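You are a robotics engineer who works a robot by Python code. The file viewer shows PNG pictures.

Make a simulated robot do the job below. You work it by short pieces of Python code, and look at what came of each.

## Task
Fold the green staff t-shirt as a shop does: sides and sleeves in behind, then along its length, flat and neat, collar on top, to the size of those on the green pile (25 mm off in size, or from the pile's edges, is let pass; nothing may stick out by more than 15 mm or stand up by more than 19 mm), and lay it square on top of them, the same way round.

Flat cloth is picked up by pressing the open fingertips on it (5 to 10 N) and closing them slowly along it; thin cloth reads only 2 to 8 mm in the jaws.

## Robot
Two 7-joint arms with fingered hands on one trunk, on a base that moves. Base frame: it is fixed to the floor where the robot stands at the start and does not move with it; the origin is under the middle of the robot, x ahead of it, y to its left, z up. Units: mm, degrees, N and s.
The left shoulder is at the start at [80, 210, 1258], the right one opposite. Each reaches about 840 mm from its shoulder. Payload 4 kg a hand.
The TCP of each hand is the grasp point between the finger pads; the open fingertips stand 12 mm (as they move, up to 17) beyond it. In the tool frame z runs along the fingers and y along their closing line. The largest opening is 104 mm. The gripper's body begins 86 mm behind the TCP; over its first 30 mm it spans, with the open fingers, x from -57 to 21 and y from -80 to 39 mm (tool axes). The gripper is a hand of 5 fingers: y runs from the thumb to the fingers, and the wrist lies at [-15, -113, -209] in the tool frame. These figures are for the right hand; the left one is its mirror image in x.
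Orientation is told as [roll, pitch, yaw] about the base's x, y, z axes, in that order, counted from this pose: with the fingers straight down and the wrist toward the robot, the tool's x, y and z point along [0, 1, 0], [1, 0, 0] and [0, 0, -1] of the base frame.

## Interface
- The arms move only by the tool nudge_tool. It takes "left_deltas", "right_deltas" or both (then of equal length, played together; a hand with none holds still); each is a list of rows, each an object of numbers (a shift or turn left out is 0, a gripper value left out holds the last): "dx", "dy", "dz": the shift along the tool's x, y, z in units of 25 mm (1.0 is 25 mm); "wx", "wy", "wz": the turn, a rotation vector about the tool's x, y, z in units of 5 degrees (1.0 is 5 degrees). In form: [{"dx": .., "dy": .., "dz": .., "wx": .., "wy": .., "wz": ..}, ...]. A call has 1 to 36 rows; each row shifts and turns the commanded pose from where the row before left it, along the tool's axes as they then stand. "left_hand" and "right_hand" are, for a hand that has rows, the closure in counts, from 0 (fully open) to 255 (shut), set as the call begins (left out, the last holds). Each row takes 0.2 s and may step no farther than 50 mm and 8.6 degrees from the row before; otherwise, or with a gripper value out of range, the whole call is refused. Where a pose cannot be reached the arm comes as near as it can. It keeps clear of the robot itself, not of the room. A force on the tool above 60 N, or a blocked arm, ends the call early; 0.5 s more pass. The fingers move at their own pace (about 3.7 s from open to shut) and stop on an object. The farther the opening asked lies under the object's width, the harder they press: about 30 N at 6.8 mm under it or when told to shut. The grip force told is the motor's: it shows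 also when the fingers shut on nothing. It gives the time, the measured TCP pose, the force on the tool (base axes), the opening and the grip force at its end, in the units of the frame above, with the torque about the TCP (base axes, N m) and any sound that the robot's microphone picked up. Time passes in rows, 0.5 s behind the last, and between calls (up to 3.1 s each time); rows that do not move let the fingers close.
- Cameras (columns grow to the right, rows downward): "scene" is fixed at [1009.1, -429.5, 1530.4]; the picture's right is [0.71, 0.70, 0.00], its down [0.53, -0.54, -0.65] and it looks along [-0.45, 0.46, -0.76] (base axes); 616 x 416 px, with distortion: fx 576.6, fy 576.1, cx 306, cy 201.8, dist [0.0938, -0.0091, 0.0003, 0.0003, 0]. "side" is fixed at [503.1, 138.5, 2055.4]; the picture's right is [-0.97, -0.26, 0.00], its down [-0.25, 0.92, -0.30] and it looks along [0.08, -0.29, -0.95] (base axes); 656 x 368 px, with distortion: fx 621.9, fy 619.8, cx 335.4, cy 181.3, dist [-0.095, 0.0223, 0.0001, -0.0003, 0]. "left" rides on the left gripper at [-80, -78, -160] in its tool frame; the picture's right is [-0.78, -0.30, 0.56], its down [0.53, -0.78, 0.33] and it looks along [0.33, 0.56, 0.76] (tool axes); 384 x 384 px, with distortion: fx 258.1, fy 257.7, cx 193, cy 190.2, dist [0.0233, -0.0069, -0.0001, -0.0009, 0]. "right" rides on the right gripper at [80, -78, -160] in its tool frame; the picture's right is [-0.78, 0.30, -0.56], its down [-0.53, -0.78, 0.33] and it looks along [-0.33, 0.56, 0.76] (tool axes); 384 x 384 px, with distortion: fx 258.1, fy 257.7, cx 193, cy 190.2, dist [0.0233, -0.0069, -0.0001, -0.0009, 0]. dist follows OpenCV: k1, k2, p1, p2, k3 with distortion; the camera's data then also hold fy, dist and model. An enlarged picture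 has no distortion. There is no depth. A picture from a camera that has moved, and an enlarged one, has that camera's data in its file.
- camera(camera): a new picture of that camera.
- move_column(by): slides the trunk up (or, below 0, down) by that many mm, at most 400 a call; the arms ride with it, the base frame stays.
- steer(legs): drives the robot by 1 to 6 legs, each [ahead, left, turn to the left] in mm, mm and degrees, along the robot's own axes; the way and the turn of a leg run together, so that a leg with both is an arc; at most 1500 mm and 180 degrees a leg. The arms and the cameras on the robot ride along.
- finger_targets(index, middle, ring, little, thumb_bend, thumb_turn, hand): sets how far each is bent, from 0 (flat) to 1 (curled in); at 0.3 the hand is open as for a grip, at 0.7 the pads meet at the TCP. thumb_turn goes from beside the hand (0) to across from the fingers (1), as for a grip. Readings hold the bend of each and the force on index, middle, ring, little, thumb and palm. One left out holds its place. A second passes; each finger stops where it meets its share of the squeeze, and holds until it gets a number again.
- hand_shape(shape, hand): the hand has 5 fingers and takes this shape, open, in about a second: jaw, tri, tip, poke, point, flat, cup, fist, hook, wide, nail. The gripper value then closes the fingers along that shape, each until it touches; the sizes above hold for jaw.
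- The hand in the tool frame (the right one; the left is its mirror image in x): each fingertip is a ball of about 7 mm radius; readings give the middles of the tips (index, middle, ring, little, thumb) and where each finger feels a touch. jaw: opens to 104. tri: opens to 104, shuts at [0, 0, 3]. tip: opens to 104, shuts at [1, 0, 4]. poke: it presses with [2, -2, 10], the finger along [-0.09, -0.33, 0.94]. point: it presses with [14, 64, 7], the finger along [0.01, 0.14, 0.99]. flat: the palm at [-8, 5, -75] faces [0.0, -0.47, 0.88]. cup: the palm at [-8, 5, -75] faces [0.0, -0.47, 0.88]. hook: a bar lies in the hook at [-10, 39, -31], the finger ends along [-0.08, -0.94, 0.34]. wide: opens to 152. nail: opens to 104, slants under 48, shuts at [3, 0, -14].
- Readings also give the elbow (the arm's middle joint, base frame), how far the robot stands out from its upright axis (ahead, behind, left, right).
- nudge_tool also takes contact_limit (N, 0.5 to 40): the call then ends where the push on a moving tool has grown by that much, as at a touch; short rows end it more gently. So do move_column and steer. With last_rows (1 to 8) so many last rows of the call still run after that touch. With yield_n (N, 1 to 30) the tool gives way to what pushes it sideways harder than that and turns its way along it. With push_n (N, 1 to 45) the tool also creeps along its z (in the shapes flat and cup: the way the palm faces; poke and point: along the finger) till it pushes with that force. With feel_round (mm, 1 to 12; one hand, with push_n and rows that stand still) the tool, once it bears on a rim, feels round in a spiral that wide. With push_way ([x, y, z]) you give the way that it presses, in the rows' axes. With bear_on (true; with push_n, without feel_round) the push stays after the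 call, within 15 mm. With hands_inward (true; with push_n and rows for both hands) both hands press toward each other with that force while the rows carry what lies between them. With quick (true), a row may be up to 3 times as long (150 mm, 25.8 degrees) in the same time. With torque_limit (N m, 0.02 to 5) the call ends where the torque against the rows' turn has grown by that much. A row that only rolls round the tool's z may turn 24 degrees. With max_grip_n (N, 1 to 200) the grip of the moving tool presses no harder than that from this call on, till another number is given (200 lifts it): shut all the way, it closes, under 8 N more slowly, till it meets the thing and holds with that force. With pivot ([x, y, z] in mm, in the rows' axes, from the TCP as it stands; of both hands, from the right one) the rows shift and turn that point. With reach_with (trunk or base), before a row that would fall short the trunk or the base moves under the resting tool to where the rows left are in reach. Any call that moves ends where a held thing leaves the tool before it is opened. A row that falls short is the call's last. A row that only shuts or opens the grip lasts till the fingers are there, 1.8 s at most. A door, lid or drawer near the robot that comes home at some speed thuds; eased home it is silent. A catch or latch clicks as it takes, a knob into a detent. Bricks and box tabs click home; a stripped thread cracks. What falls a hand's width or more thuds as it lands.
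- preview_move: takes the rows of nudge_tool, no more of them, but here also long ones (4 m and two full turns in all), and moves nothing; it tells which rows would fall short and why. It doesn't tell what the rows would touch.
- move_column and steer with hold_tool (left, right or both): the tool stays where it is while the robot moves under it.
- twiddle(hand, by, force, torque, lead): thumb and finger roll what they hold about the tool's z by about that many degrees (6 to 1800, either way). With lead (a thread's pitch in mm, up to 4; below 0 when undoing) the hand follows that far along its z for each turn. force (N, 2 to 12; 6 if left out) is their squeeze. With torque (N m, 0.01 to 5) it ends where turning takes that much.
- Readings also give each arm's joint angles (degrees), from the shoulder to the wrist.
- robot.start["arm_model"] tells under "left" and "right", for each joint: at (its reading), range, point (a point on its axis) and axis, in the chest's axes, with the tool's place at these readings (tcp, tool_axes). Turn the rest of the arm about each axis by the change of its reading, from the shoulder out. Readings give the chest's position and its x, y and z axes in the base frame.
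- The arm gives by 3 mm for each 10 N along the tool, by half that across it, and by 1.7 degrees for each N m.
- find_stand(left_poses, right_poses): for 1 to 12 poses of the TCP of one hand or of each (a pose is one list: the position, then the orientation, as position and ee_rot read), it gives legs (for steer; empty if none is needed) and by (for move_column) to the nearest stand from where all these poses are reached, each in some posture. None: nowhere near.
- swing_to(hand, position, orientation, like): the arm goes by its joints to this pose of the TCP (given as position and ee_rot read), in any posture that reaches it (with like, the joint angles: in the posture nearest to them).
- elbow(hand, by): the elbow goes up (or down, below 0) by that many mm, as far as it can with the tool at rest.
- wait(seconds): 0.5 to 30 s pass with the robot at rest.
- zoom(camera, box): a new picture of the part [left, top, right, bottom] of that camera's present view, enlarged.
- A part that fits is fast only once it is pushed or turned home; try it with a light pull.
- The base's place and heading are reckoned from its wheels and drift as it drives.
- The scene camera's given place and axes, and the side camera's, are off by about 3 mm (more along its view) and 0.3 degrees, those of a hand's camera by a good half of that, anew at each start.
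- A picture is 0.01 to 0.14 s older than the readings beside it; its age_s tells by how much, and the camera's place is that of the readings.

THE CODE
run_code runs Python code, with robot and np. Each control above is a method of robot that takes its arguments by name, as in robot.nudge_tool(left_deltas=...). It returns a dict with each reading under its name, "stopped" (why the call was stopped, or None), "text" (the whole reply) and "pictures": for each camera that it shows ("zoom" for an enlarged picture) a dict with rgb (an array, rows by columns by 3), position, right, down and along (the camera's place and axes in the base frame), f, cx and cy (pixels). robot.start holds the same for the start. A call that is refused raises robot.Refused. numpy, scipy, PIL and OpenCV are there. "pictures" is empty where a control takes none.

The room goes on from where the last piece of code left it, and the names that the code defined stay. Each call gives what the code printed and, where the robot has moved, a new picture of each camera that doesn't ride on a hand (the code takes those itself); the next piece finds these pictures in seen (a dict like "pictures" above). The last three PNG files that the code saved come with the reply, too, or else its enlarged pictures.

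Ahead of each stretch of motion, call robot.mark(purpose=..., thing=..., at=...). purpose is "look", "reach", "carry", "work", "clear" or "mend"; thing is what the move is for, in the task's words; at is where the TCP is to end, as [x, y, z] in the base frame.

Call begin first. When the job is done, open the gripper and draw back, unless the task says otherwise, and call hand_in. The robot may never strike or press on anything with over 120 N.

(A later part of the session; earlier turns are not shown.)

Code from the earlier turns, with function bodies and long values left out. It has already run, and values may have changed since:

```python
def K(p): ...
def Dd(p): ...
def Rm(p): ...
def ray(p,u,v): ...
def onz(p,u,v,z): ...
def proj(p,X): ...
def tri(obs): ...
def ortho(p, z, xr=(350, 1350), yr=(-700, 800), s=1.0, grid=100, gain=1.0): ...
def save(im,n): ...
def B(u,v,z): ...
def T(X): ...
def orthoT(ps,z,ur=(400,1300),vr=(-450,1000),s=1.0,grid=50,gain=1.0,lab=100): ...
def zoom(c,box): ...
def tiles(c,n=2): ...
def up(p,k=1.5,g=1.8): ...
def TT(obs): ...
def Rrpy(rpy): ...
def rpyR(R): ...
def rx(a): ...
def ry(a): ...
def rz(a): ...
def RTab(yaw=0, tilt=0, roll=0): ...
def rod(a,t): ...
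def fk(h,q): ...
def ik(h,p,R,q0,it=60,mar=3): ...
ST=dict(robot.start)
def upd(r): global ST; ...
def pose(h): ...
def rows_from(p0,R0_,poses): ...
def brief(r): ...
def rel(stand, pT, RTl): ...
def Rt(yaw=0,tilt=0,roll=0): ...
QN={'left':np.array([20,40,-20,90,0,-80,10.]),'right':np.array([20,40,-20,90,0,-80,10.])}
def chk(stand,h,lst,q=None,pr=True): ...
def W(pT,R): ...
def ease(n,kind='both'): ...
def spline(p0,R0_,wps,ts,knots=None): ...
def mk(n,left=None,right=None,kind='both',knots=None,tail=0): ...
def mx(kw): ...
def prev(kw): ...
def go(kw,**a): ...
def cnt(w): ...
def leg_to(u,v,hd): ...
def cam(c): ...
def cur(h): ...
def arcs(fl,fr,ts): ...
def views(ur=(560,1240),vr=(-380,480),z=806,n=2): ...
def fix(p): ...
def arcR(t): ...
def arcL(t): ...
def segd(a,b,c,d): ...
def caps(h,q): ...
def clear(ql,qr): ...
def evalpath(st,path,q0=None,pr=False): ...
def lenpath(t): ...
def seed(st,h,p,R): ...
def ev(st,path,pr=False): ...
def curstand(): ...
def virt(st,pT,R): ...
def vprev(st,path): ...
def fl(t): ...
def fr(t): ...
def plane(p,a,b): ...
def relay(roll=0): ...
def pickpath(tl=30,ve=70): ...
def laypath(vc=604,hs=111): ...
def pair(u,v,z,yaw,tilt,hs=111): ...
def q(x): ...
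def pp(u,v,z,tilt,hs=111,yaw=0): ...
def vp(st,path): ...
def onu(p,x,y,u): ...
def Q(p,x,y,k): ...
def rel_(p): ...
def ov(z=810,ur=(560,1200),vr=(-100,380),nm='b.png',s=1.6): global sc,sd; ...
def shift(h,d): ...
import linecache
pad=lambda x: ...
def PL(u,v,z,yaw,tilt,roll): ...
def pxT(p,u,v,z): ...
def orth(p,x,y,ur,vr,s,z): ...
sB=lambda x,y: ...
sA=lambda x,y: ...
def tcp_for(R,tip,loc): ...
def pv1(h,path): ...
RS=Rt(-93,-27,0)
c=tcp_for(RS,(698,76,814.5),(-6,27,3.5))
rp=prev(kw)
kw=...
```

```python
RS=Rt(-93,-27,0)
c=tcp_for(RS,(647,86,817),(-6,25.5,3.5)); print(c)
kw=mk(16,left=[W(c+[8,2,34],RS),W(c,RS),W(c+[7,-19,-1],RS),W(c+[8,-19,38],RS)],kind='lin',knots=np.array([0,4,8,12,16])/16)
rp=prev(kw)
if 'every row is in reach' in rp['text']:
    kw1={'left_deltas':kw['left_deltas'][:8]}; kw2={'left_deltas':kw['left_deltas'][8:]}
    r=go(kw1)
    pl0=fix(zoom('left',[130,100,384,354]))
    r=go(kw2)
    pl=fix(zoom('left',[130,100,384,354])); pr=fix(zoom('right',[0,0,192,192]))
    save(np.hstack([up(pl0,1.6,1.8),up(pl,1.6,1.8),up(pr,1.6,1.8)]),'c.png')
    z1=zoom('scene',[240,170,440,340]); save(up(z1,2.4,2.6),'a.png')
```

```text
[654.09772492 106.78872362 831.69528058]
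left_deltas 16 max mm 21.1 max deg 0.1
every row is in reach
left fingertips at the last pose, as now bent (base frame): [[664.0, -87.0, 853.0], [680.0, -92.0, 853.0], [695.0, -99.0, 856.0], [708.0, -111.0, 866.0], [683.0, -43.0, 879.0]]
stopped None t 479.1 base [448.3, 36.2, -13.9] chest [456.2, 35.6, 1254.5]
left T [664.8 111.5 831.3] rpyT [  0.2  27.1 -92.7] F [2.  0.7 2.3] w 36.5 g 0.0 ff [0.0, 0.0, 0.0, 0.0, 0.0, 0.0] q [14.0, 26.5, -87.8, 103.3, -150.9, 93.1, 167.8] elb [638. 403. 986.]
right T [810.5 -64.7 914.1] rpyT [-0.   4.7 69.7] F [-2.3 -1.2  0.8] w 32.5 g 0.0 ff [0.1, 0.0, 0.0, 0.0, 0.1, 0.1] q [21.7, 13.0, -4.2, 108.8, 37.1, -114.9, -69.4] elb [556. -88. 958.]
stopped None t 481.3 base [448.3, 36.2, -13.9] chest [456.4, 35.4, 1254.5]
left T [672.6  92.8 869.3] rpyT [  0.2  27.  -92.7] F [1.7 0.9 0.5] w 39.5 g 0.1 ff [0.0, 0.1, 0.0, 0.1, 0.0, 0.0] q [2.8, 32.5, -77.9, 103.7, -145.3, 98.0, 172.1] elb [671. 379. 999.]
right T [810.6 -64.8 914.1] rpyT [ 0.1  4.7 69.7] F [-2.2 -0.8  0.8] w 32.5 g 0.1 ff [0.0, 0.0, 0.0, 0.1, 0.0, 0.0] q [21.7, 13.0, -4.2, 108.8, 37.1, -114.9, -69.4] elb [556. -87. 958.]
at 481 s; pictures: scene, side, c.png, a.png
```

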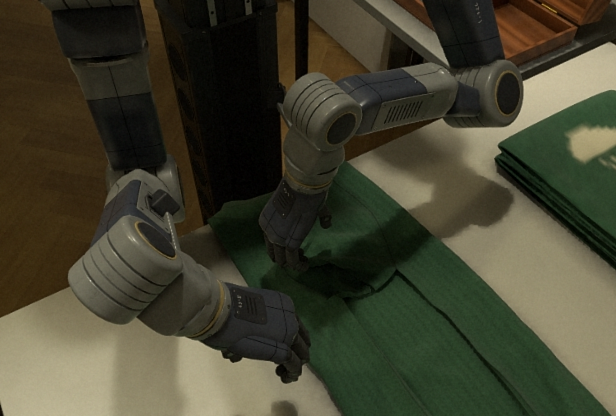

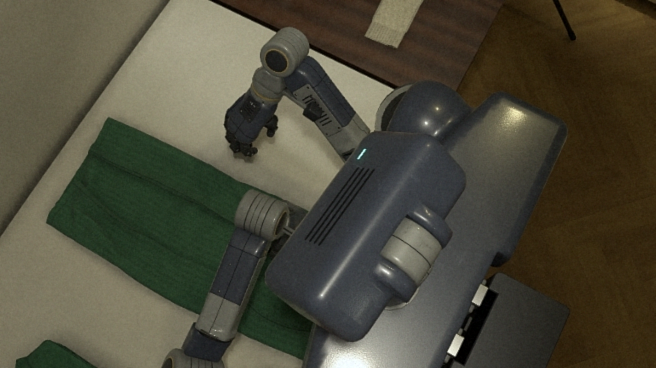

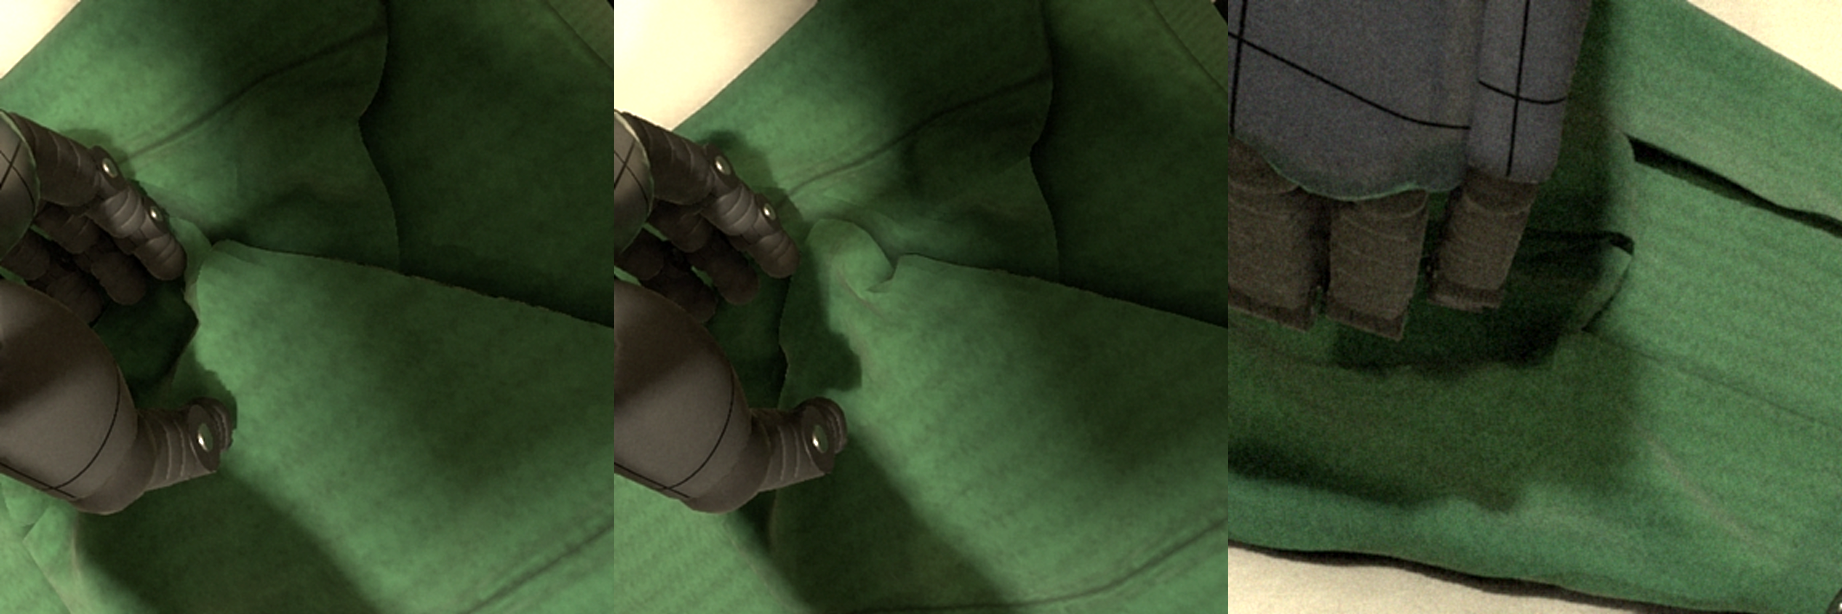

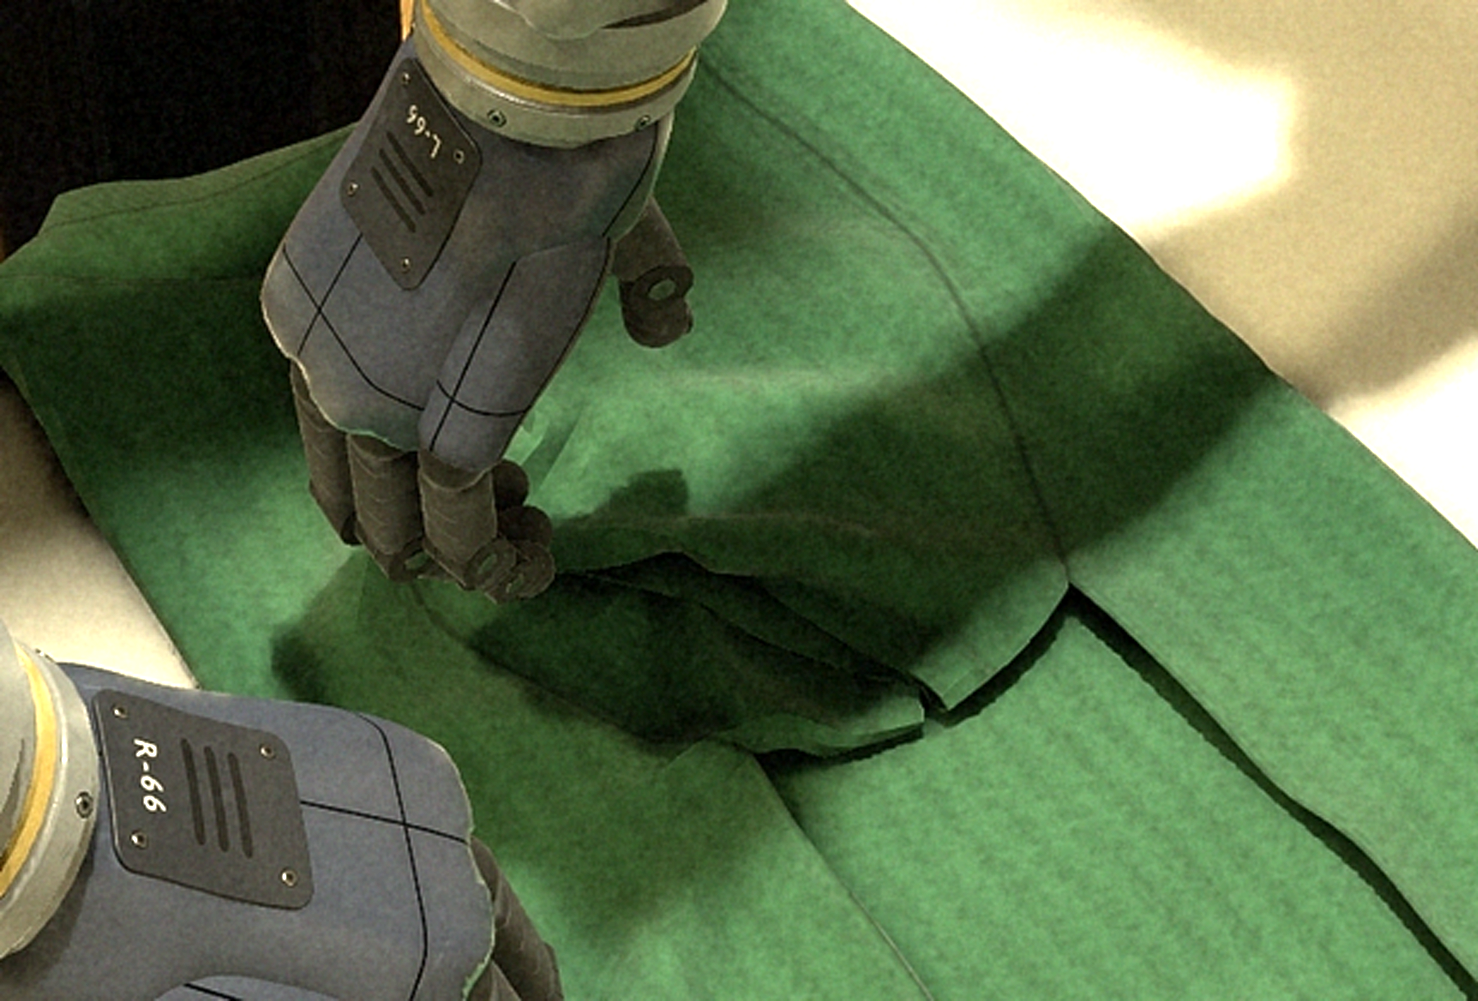

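```python
zl=fix(zoom('left',[170,150,290,270]))
robot.mark(purpose='reach',thing='hem of the green t-shirt',at=W((1130,255,815),Rt(0,0))[0].tolist())
kw=mk(10,left=[W((740,150,900),Rt(-92,-18)),W((820,215,915),Rt(-80,-8))])
rp=prev(kw)
if 'every row is in reach' in rp['text']:
    r=go(kw)
    pr=fix(zoom('right',[0,0,160,160])); pl=fix(zoom('left',[264,0,384,120]))
    save(np.hstack([up(zl,1.6,2),up(pr,1.6,1.8),up(cam('left'),1.6,1.8)]),'c.png')
    z1=zoom('scene',[250,180,410,310]); save(up(z1,2.4,2.6),'a.png')
```

```text
left_deltas 10 max mm 28.1 max deg 4.2
every row is in reach
left fingertips at the last pose, as now bent (base frame): [[852.0, -7.0, 907.0], [869.0, -8.0, 908.0], [885.0, -11.0, 911.0], [901.0, -15.0, 922.0], [862.0, 47.0, 915.0]]
stopped None t 483.8 base [448.3, 36.2, -13.9] chest [456.8, 36.0, 1254.5]
left T [831.2 220.9 914.7] rpyT [ -0.    7.7 -80. ] F [1.1 0.7 1.4] w 39.5 g 0.0 ff [0.0, 0.1, 0.0, 0.1, 0.1, 0.1] q [41.6, 32.7, -65.5, 103.7, -127.2, 92.7, 140.1] elb [618. 468. 998.]
right T [810.6 -64.3 914.2] rpyT [ 0.1  4.8 69.7] F [-1.7 -0.3  0.9] w 32.5 g 0.0 ff [0.1, 0.0, 0.0, 0.0, 0.0, 0.1] q [21.7, 13.0, -4.2, 108.9, 37.1, -114.9, -69.4] elb [556. -87. 958.]
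at 484 s; pictures: scene, side, c.png, a.png
```

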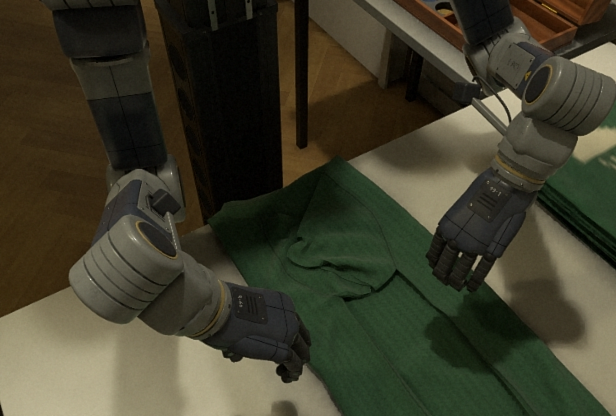

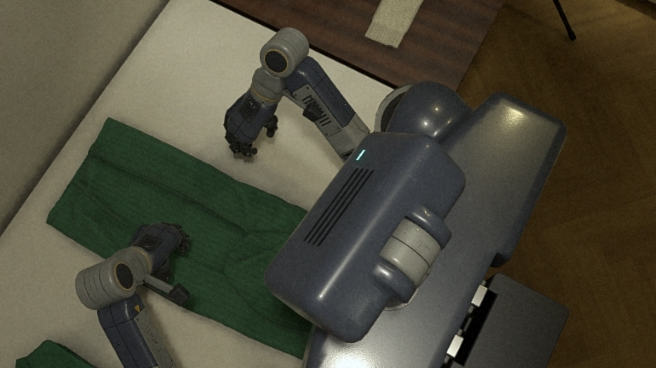

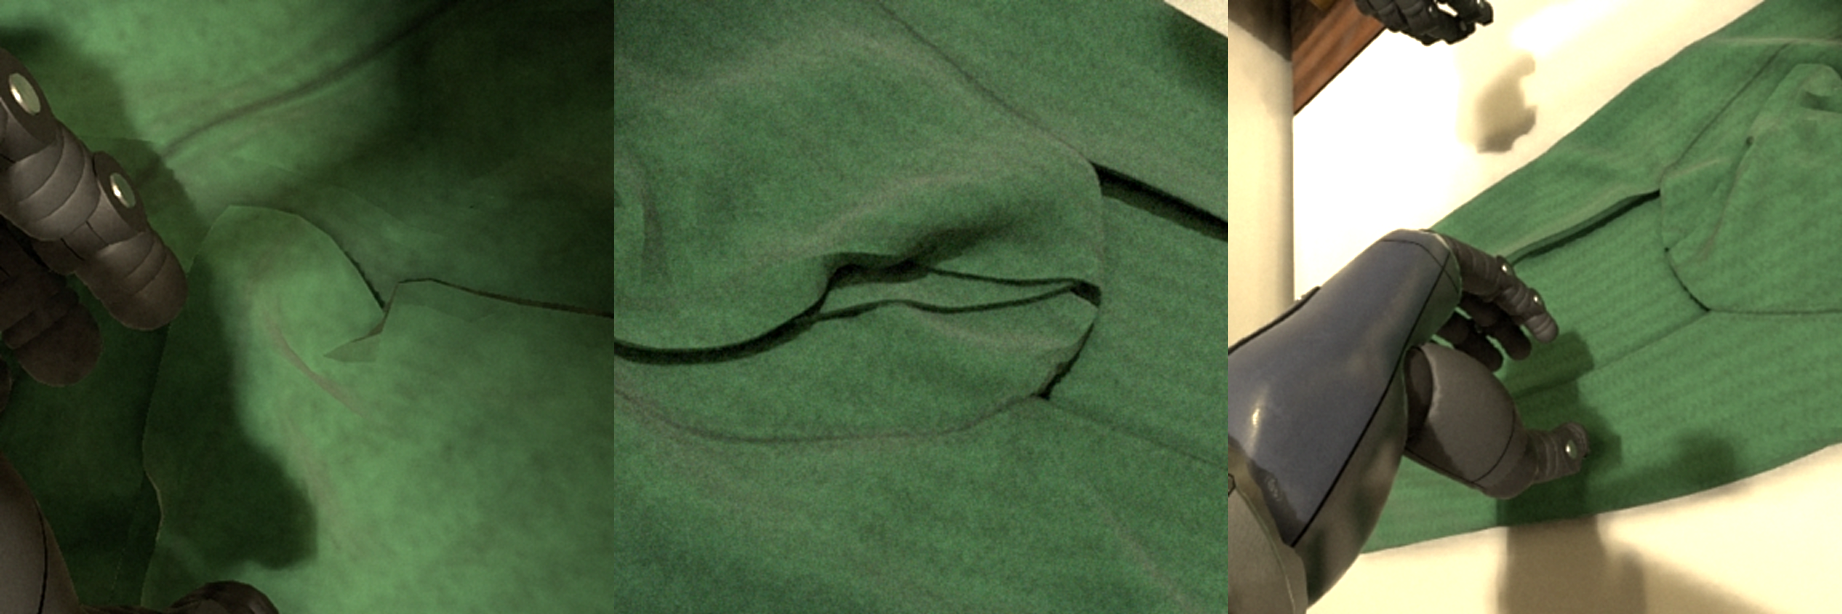

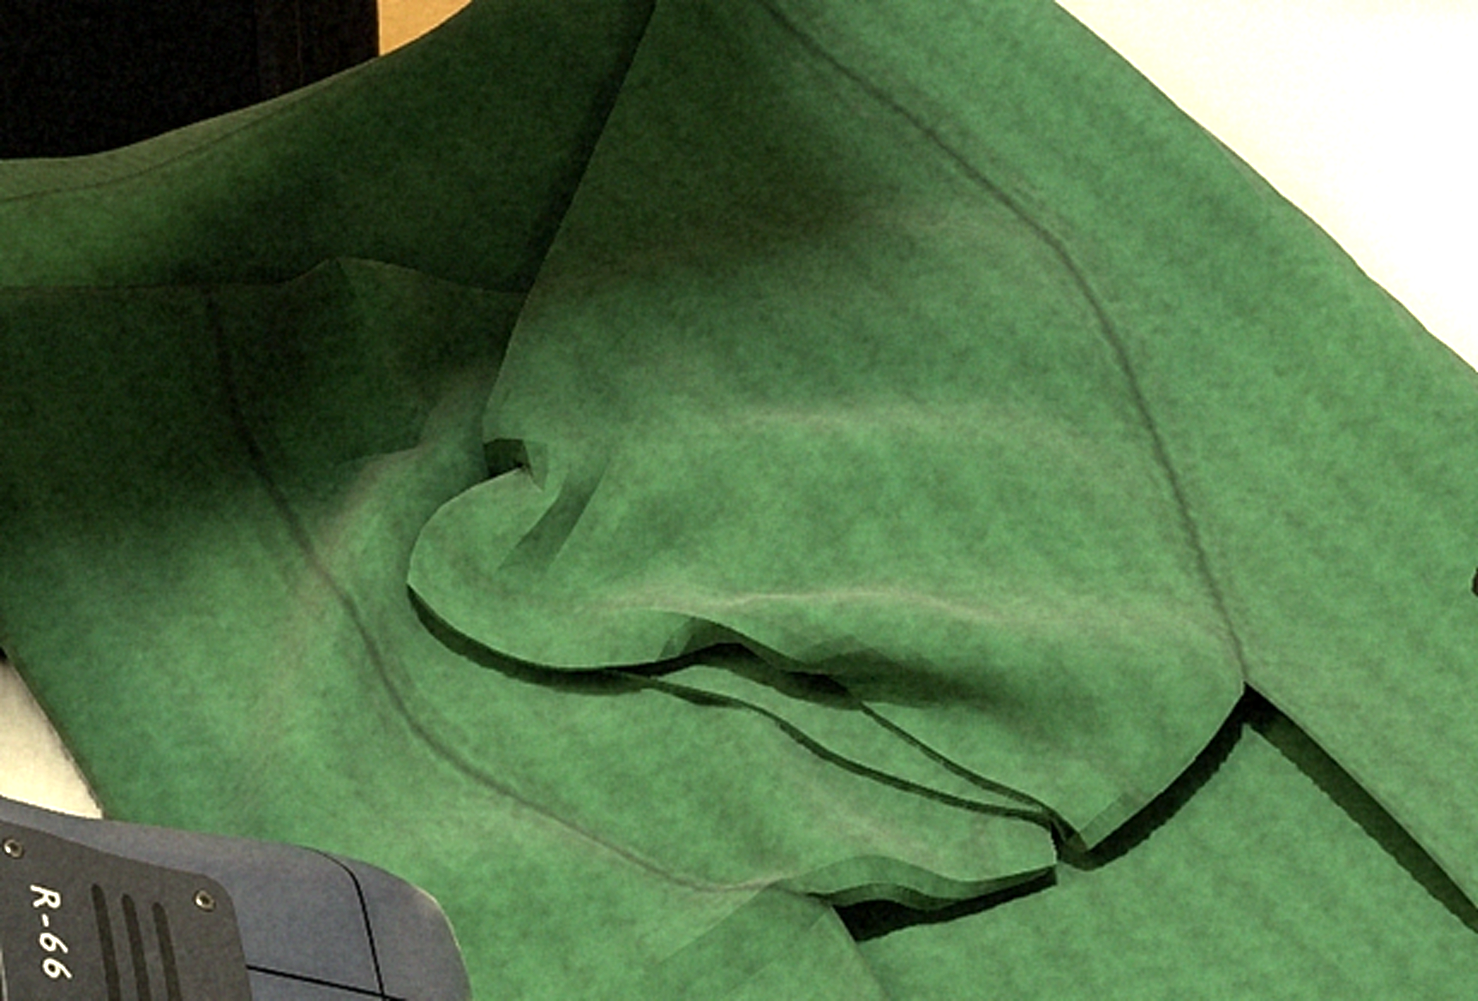

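```python
k=2.4; k2=1.6
for nm,obs in dict(cuffridge=[Q(z1,705,620,k),Q(pr,836-614,255,k2)],
  cuffbot=[Q(z1,1082,848,k),Q(pr,1100-614,287,k2)],
  armpitL=[Q(z1,1246,683,k),Q(pr,1094-614,162,k2)],
  armpitR=[Q(z1,832,906,k),Q(pr,1040-614,396,k2)]).items():
    print(nm,TT(obs))
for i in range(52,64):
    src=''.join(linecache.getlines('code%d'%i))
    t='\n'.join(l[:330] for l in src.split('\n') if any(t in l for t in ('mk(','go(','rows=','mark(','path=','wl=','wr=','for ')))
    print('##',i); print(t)
zH=zoom('side',[30,100,150,250]); save(orthoT([zH],805,ur=(1040,1220),vr=(-30,320),s=4,gain=2.8,grid=20,lab=20),'a.png')
print(curstand())
```

```text
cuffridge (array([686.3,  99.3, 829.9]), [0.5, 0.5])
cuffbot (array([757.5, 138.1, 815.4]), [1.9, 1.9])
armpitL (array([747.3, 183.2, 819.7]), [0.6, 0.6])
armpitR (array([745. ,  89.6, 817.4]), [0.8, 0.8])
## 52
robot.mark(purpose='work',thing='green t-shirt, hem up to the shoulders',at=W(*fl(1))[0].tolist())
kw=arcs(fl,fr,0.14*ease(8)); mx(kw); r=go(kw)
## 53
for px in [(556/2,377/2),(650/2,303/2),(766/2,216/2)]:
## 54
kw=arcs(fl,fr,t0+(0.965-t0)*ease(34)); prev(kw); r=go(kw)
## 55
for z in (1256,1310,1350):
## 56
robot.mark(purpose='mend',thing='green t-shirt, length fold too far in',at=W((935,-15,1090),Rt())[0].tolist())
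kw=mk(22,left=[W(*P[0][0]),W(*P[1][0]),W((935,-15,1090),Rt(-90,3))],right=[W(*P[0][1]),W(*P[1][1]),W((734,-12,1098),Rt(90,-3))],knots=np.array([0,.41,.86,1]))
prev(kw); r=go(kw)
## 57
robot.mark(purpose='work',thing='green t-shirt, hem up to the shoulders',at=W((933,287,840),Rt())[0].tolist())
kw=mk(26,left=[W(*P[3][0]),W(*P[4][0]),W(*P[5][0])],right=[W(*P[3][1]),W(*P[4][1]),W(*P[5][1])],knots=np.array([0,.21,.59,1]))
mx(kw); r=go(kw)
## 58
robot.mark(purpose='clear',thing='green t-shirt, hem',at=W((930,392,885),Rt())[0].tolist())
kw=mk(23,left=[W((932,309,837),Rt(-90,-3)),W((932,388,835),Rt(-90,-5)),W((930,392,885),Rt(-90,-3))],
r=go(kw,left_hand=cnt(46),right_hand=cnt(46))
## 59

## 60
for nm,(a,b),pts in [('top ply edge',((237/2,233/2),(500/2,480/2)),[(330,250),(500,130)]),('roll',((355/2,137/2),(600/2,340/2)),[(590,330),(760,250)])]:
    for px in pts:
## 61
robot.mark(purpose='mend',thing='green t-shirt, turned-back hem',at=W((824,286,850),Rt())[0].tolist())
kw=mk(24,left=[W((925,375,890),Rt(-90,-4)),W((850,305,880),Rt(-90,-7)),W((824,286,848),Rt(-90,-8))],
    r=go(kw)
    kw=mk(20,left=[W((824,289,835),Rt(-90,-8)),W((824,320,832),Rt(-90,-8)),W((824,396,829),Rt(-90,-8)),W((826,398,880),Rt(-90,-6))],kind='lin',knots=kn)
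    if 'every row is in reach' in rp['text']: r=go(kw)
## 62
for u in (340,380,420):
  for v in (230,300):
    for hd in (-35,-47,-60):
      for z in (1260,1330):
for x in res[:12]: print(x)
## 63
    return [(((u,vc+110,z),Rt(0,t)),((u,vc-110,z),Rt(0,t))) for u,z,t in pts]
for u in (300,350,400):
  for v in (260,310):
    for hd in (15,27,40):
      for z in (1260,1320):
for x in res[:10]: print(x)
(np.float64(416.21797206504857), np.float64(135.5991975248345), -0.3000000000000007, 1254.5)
at 484 s; pictures: a.png
```

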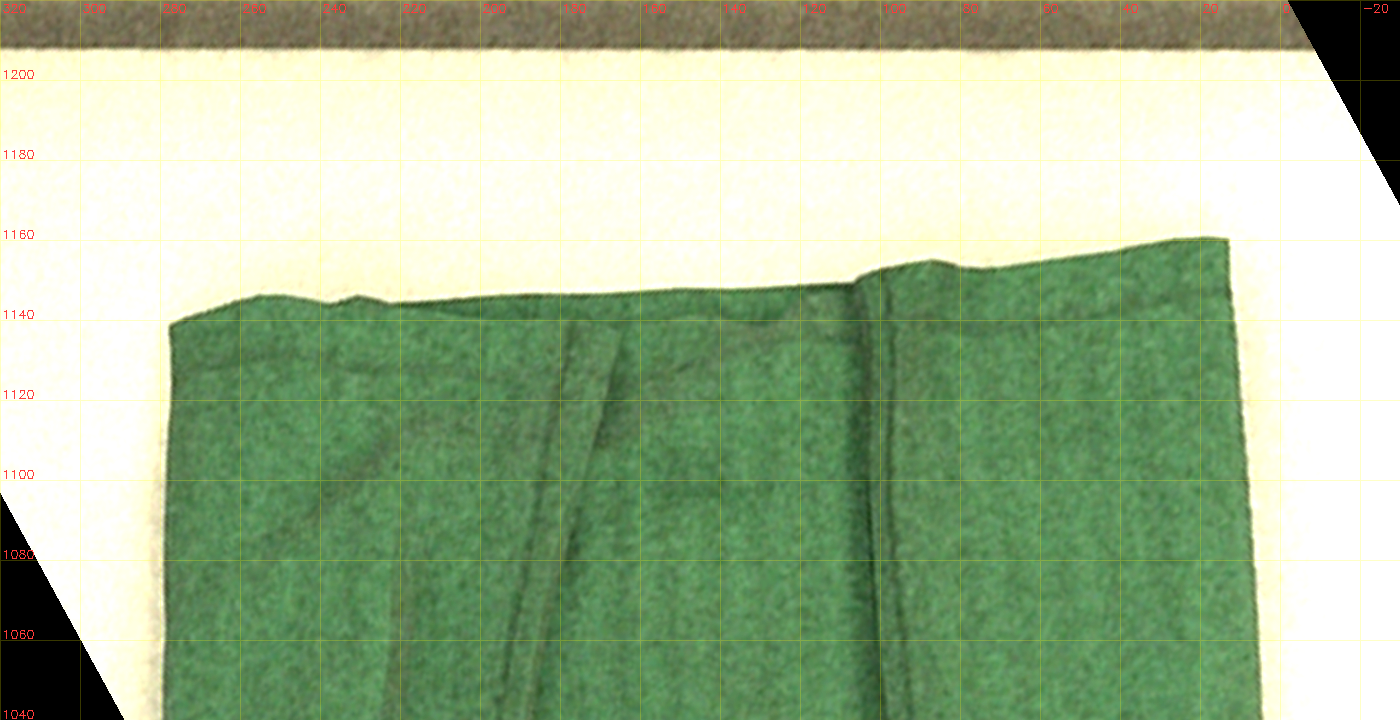

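```python
kwA=mk(24,left=[W((990,250,915),Rt(-40,0)),W((1115,256,875),Rt(-2,0)),W((1132,256,838),Rt(3,0))],right=[W((1000,-5,915),Rt(36,0)),W((1128,33,875),Rt(7,0)),W((1145,35,838),Rt(5,0))])
rp=prev(kwA)
c=curstand()
def P2(u,z,t,vl,vr,du=0): return ((np.array([u-du,vl,z],float),Rt(3,t)),(np.array([u+du,vr,z],float),Rt(3,t)))
pre=[((np.array([990,250,915.]),Rt(-40,0)),(np.array([1000,-5,915.]),Rt(36,0)))]
path1=pre+[P2(1138,838,0,256,35,6),P2(1138,813,0,256,35,6),P2(1122,813,0,256,35,6),P2(1075,915,8,255,34,6),P2(1000,1005,12,253,32,6),P2(925,1058,15,250,29,5)]
print(vp(c,path1))
for ub in (200,170):
    d=c[0]-ub
    # same arm poses as seen from the present stand
    path2=path1+[P2(u+d,z,t,vl,vr) for u,z,t,vl,vr in [(640,1000,15,240,19),(560,900,15,233,12),(528,830,12,230,10),(505,815,10,230,10)]]
    print(ub,vp(c,path2))
```

```text
left_deltas 24 max mm 18.9 max deg 5.0
right_deltas 24 max mm 23.2 max deg 4.5
left hand would fall short: row 17, 18, 19, 20, 21, 23 (row 17: joint 5, 7 at its end (1 is at the shoulder); short by 15.0 mm and 5.0 degrees; another posture of the arm reaches the last pose; with reach_with the robot looks for a place from which the rows are in reach)
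left fingertips at the last pose, as now bent (base frame): [[1198.0, -26.0, 834.0], [1201.0, -10.0, 835.0], [1205.0, 6.0, 838.0], [1210.0, 21.0, 850.0], [1145.0, -10.0, 835.0]]
right fingertips at the last pose, as now bent (base frame): [[1157.0, -229.0, 834.0], [1154.0, -246.0, 834.0], [1153.0, -263.0, 837.0], [1153.0, -277.0, 850.0], [1109.0, -228.0, 835.0]]
left hand would fall short: row 2, 3, 4, 5, 6, 7 (row 2: joint 5, 7 at its end (1 is at the shoulder); short by 79.0 mm and 21.0 degrees; another posture of the arm reaches the last pose; with reach_with the robot looks for a place from which the rows are in reach)
200 left hand would fall short: row 2, 3, 4, 5, 6, 7, 8, 9, 10, 11 (row 2: joint 5, 7 at its end (1 is at the shoulder); short by 79.0 mm and 21.0 degrees; another posture of the arm reaches the last pose; with reach_with the robot looks for a place from which the rows are in reach)
170 left hand would fall short: row 2, 3, 4, 5, 6, 7, 8, 9, 10, 11 (row 2: joint 5, 7 at its end (1 is at the shoulder); short by 79.0 mm and 21.0 degrees; another posture of the arm reaches the last pose; with reach_with the robot looks for a place from which the rows are in reach)
at 484 s; pictures: scene, side
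```

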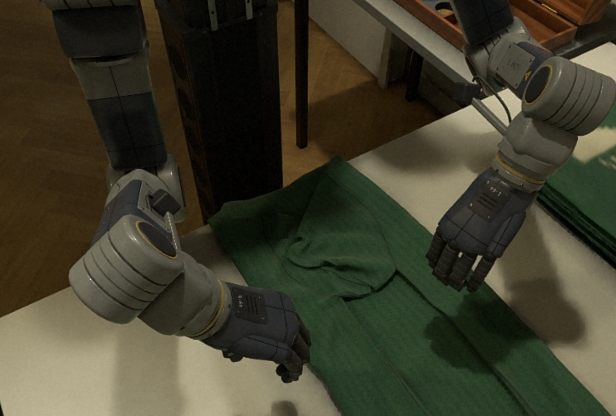

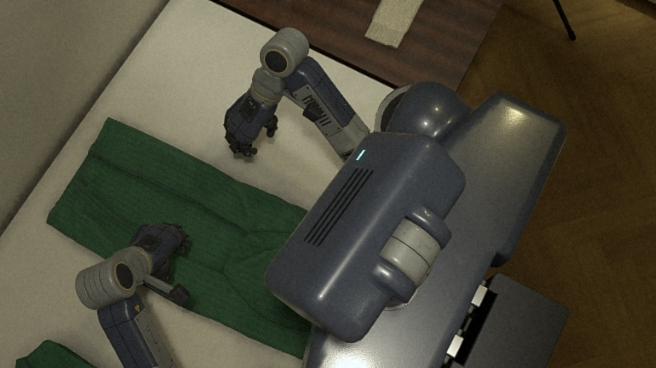

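```python
print(QN)
c=curstand()
def toT(st,p): return rz(st[2])@p+np.array([st[0],st[1],st[3]])
q0=np.array(ST['left_joint angles']); qr0=np.array(ST['right_joint angles'])
print('now',np.round(toT(c,fk('left',q0)[0])))
for tgt in [((1040,262,930),Rt(3,0)),((1080,258,900),Rt(3,0))]:
  for sd_ in ([10,45,-20,70,0,-70,0],[25,45,-45,70,0,-70,30]):
    a,Ra=rel(c,np.array(tgt[0],float),tgt[1]); q1,e,P=ik('left',a,Ra,sd_); print('q1',np.round(q1),round(e,1))
    for t in np.linspace(0,1,6):
        p,R,P,A=fk('left',q0+(q1-q0)*t); print('   ',np.round(toT(c,p)),'elb',np.round(toT(c,P[3])),'wr',np.round(toT(c,P[5])))
```

```text
{'left': array([ 20.,  40., -20.,  90.,   0., -80.,  10.]), 'right': array([ 20.,  40., -20.,  90.,   0., -80.,  10.])}
now [811. 214. 916.]
q1 [  1.  38. -17.  77.  -1. -78.  19.] 0.0
    [811. 214. 916.] elb [600. 462. 998.] wr [ 810.  300. 1139.]
    [ 897.   94. 1037.] elb [618. 446. 999.] wr [ 836.  298. 1143.]
    [1001.  106. 1183.] elb [ 633.  427. 1000.] wr [ 860.  295. 1147.]
    [1103.  220. 1206.] elb [ 646.  405. 1002.] wr [ 883.  290. 1148.]
    [1130.  298. 1076.] elb [ 656.  381. 1004.] wr [ 902.  282. 1146.]
    [1033.  262.  930.] elb [ 663.  355. 1006.] wr [ 919.  271. 1139.]
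q1 [ 18.  44. -46.  77.  12. -76.  32.] 0.0
    [811. 214. 916.] elb [600. 462. 998.] wr [ 810.  300. 1139.]
    [ 878.   92. 1022.] elb [ 617.  458. 1004.] wr [ 833.  297. 1136.]
    [ 978.   88. 1152.] elb [ 634.  451. 1010.] wr [ 856.  293. 1135.]
    [1088.  181. 1175.] elb [ 650.  443. 1016.] wr [ 878.  287. 1135.]
    [1125.  261. 1061.] elb [ 666.  432. 1023.] wr [ 899.  280. 1137.]
    [1033.  262.  930.] elb [ 681.  419. 1031.] wr [ 919.  271. 1139.]
q1 [ -0.  43. -17.  62.  -0. -68.  20.] 0.0
    [811. 214. 916.] elb [600. 462. 998.] wr [ 810.  300. 1139.]
    [ 902.  101. 1019.] elb [ 622.  447. 1002.] wr [ 847.  301. 1137.]
    [1018.  105. 1150.] elb [ 642.  429. 1006.] wr [ 881.  300. 1135.]
    [1131.  211. 1172.] elb [ 660.  406. 1010.] wr [ 912.  295. 1130.]
    [1165.  291. 1049.] elb [ 674.  380. 1015.] wr [ 938.  285. 1122.]
    [1073.  258.  900.] elb [ 684.  350. 1021.] wr [ 959.  267. 1109.]
q1 [ 13.  48. -44.  62.  13. -67.  31.] 0.0
    [811. 214. 916.] elb [600. 462. 998.] wr [ 810.  300. 1139.]
    [ 882.   96. 1006.] elb [ 621.  457. 1006.] wr [ 844.  297. 1129.]
    [ 991.   84. 1120.] elb [ 643.  449. 1014.] wr [ 876.  293. 1121.]
    [1112.  168. 1139.] elb [ 663.  438. 1023.] wr [ 906.  287. 1116.]
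    [1156.  252. 1030.] elb [ 683.  423. 1033.] wr [ 934.  279. 1112.]
    [1073.  258.  900.] elb [ 700.  405. 1044.] wr [ 959.  267. 1109.]
at 484 s; pictures: none, as the robot has not moved
```

```python
tgt=((965,262,985),Rt(3,4))
a,Ra=rel(c,np.array(tgt[0],float),tgt[1]); q1,e,P=ik('left',a,Ra,[15,45,-35,85,5,-80,25]); print(np.round(q1),e)
for t in np.linspace(0,1,6):
    p,R,P,A=fk('left',q0+(q1-q0)*t); print('   ',np.round(toT(c,p)))
pB,RB=W(*tgt)
robot.mark(purpose='reach',thing='hem of the green t-shirt',at=W((1132,256,815),Rt(3,0))[0].tolist())
try:
    r=upd(robot.swing_to(hand='left',position=pB.tolist(),orientation=rpyR(RB).tolist(),like=[float(x) for x in q1])); brief(r)
except robot.Refused as e: print('REF',e)
```

```text
[ 18.  34. -39. 101.   3. -90.  28.] 1.1948144809193221e-13
    [811. 214. 916.]
    [ 874.   84. 1053.]
    [ 951.   96. 1214.]
    [1036.  205. 1244.]
    [1059.  276. 1123.]
    [958. 262. 985.]
stopped None t 488.7 base [448.3, 36.2, -13.9] chest [456.8, 35.8, 1254.5]
left T [976.2 266.7 985. ] rpyT [-0.1 -4.   3.2] F [ 1.8 -0.7  0. ] w 39.5 g 0.0 ff [0.0, 0.1, 0.0, 0.0, 0.1, 0.0] q [17.7, 33.6, -39.9, 101.9, 3.0, -90.8, 28.9] elb [656. 411. 996.]
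right T [810.7 -64.5 914.2] rpyT [-0.   4.8 69.7] F [ 0.1 -0.7  0.1] w 32.5 g 0.0 ff [0.0, 0.0, 0.0, 0.0, 0.0, 0.0] q [21.7, 13.0, -4.2, 108.9, 37.1, -114.9, -69.4] elb [556. -87. 958.]
at 489 s; pictures: scene, side
```

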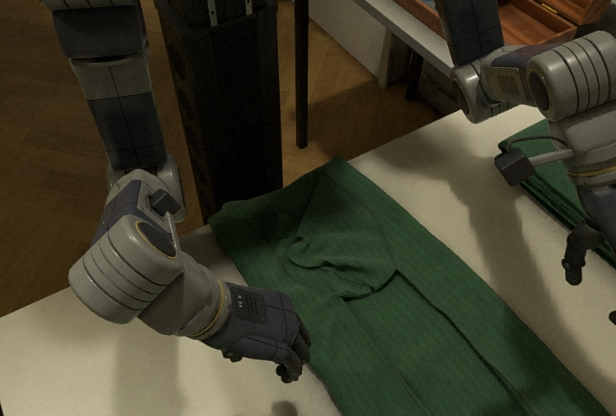

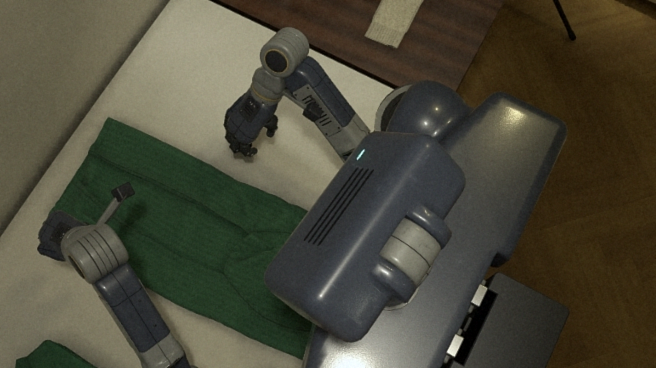

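```python
kwA=mk(20,left=[W((1050,259,935),Rt(3,2)),W((1118,256,878),Rt(3,0)),W((1132,256,838),Rt(3,0))],right=[W((1000,-5,915),Rt(36,0)),W((1128,33,875),Rt(7,0)),W((1145,35,838),Rt(5,0))],knots=np.array([0,.45,.83,1]))
rp=prev(kwA)
c=curstand()
pre=[((np.array([1050,259,935.]),Rt(3,2)),(np.array([1000,-5,915.]),Rt(36,0)))]
path1=pre+[P2(1138,838,0,256,35,6),P2(1138,813,0,256,35,6),P2(1122,813,0,256,35,6),P2(1075,915,10,255,34,6),P2(1000,1005,18,253,32,6),P2(925,1050,22,250,29,5)]
print(vp(c,path1))
for ub in (200,150):
    d=c[0]-ub
    path2=path1+[P2(u+d,z,t,vl,vr) for u,z,t,vl,vr in [(640,1000,22,240,19),(560,900,20,233,12),(528,830,12,230,10),(505,815,5,230,10)]]
    print(ub,vp(c,path2))
```

```text
left_deltas 20 max mm 16.5 max deg 0.4
right_deltas 20 max mm 29.3 max deg 5.2
every row is in reach
left fingertips at the last pose, as now bent (base frame): [[1198.0, -26.0, 834.0], [1201.0, -9.0, 835.0], [1205.0, 6.0, 838.0], [1210.0, 21.0, 850.0], [1145.0, -10.0, 835.0]]
right fingertips at the last pose, as now bent (base frame): [[1156.0, -229.0, 833.0], [1154.0, -246.0, 833.0], [1152.0, -263.0, 836.0], [1152.0, -277.0, 849.0], [1109.0, -228.0, 834.0]]
every row is in reach
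200 every row is in reach
150 every row is in reach
at 489 s; pictures: scene, side
```

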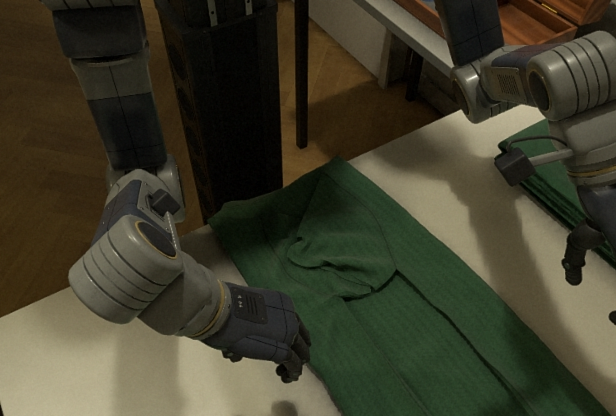

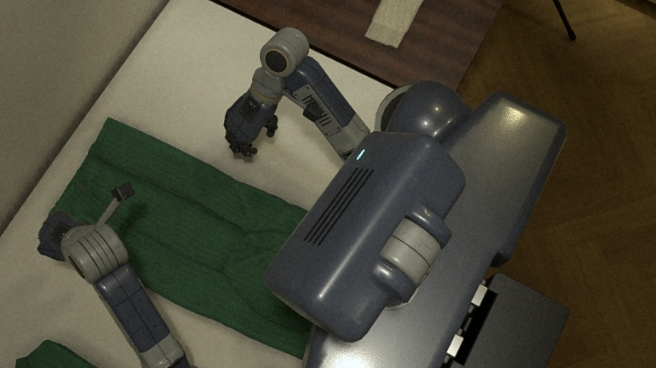

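```python
kwA=mk(20,left=[W((1050,259,935),Rt(3,1)),W((1118,256,878),Rt(3,-3)),W((1131,256,838),Rt(3,-4))],right=[W((1000,-5,915),Rt(36,-2)),W((1128,33,875),Rt(7,-4)),W((1144,35,838),Rt(5,-4))],knots=np.array([0,.45,.83,1]))
rp=prev(kwA)
if 'every row is in reach' in rp['text']:
    r=go(kwA,left_hand=cnt(35),right_hand=cnt(35))
    pl=fix(zoom('left',[130,100,384,354])); pr=fix(zoom('right',[0,100,254,354]))
    save(np.hstack([up(pl,2,1.8),up(pr,2,1.8)]),'c.png')
    save(np.hstack([orthoT([pl],803,ur=(1050,1230),vr=(150,330),s=4,gain=1.6,grid=20,lab=20),orthoT([pr],803,ur=(1050,1230),vr=(-40,140),s=4,gain=1.6,grid=20,lab=20)]),'a.png')
```

```text
left_deltas 20 max mm 16.6 max deg 0.7
right_deltas 20 max mm 29.4 max deg 5.2
every row is in reach
left fingertips at the last pose, as now bent (base frame): [[1196.0, -26.0, 832.0], [1199.0, -9.0, 833.0], [1203.0, 6.0, 836.0], [1209.0, 22.0, 848.0], [1143.0, -10.0, 837.0]]
right fingertips at the last pose, as now bent (base frame): [[1155.0, -229.0, 831.0], [1153.0, -245.0, 832.0], [1151.0, -262.0, 834.0], [1152.0, -277.0, 847.0], [1108.0, -228.0, 836.0]]
stopped None t 493.7 base [448.3, 36.2, -13.9] chest [458.9, 35.6, 1254.4]
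left T [1142.   260.6  838. ] rpyT [0.2 3.9 2.8] F [1.3 0.2 1.7] w 34.6 g 0.1 ff [0.1, 0.1, 0.1, 0.0, 0.0, 0.0] q [0.4, 56.0, -33.0, 31.5, 13.6, -52.5, 24.4] elb [ 754.  363. 1073.]
right T [1154.7   41.1  837.3] rpyT [-0.2  4.   5.2] F [-1.1 -0.2  0.1] w 35.0 g 0.1 ff [0.0, 0.0, 0.1, 0.0, 0.1, 0.0] q [-7.9, 59.9, -7.0, 20.6, 2.2, -47.3, 6.7] elb [ 760.  -37. 1087.]
at 494 s; pictures: scene, side, c.png, a.png
```

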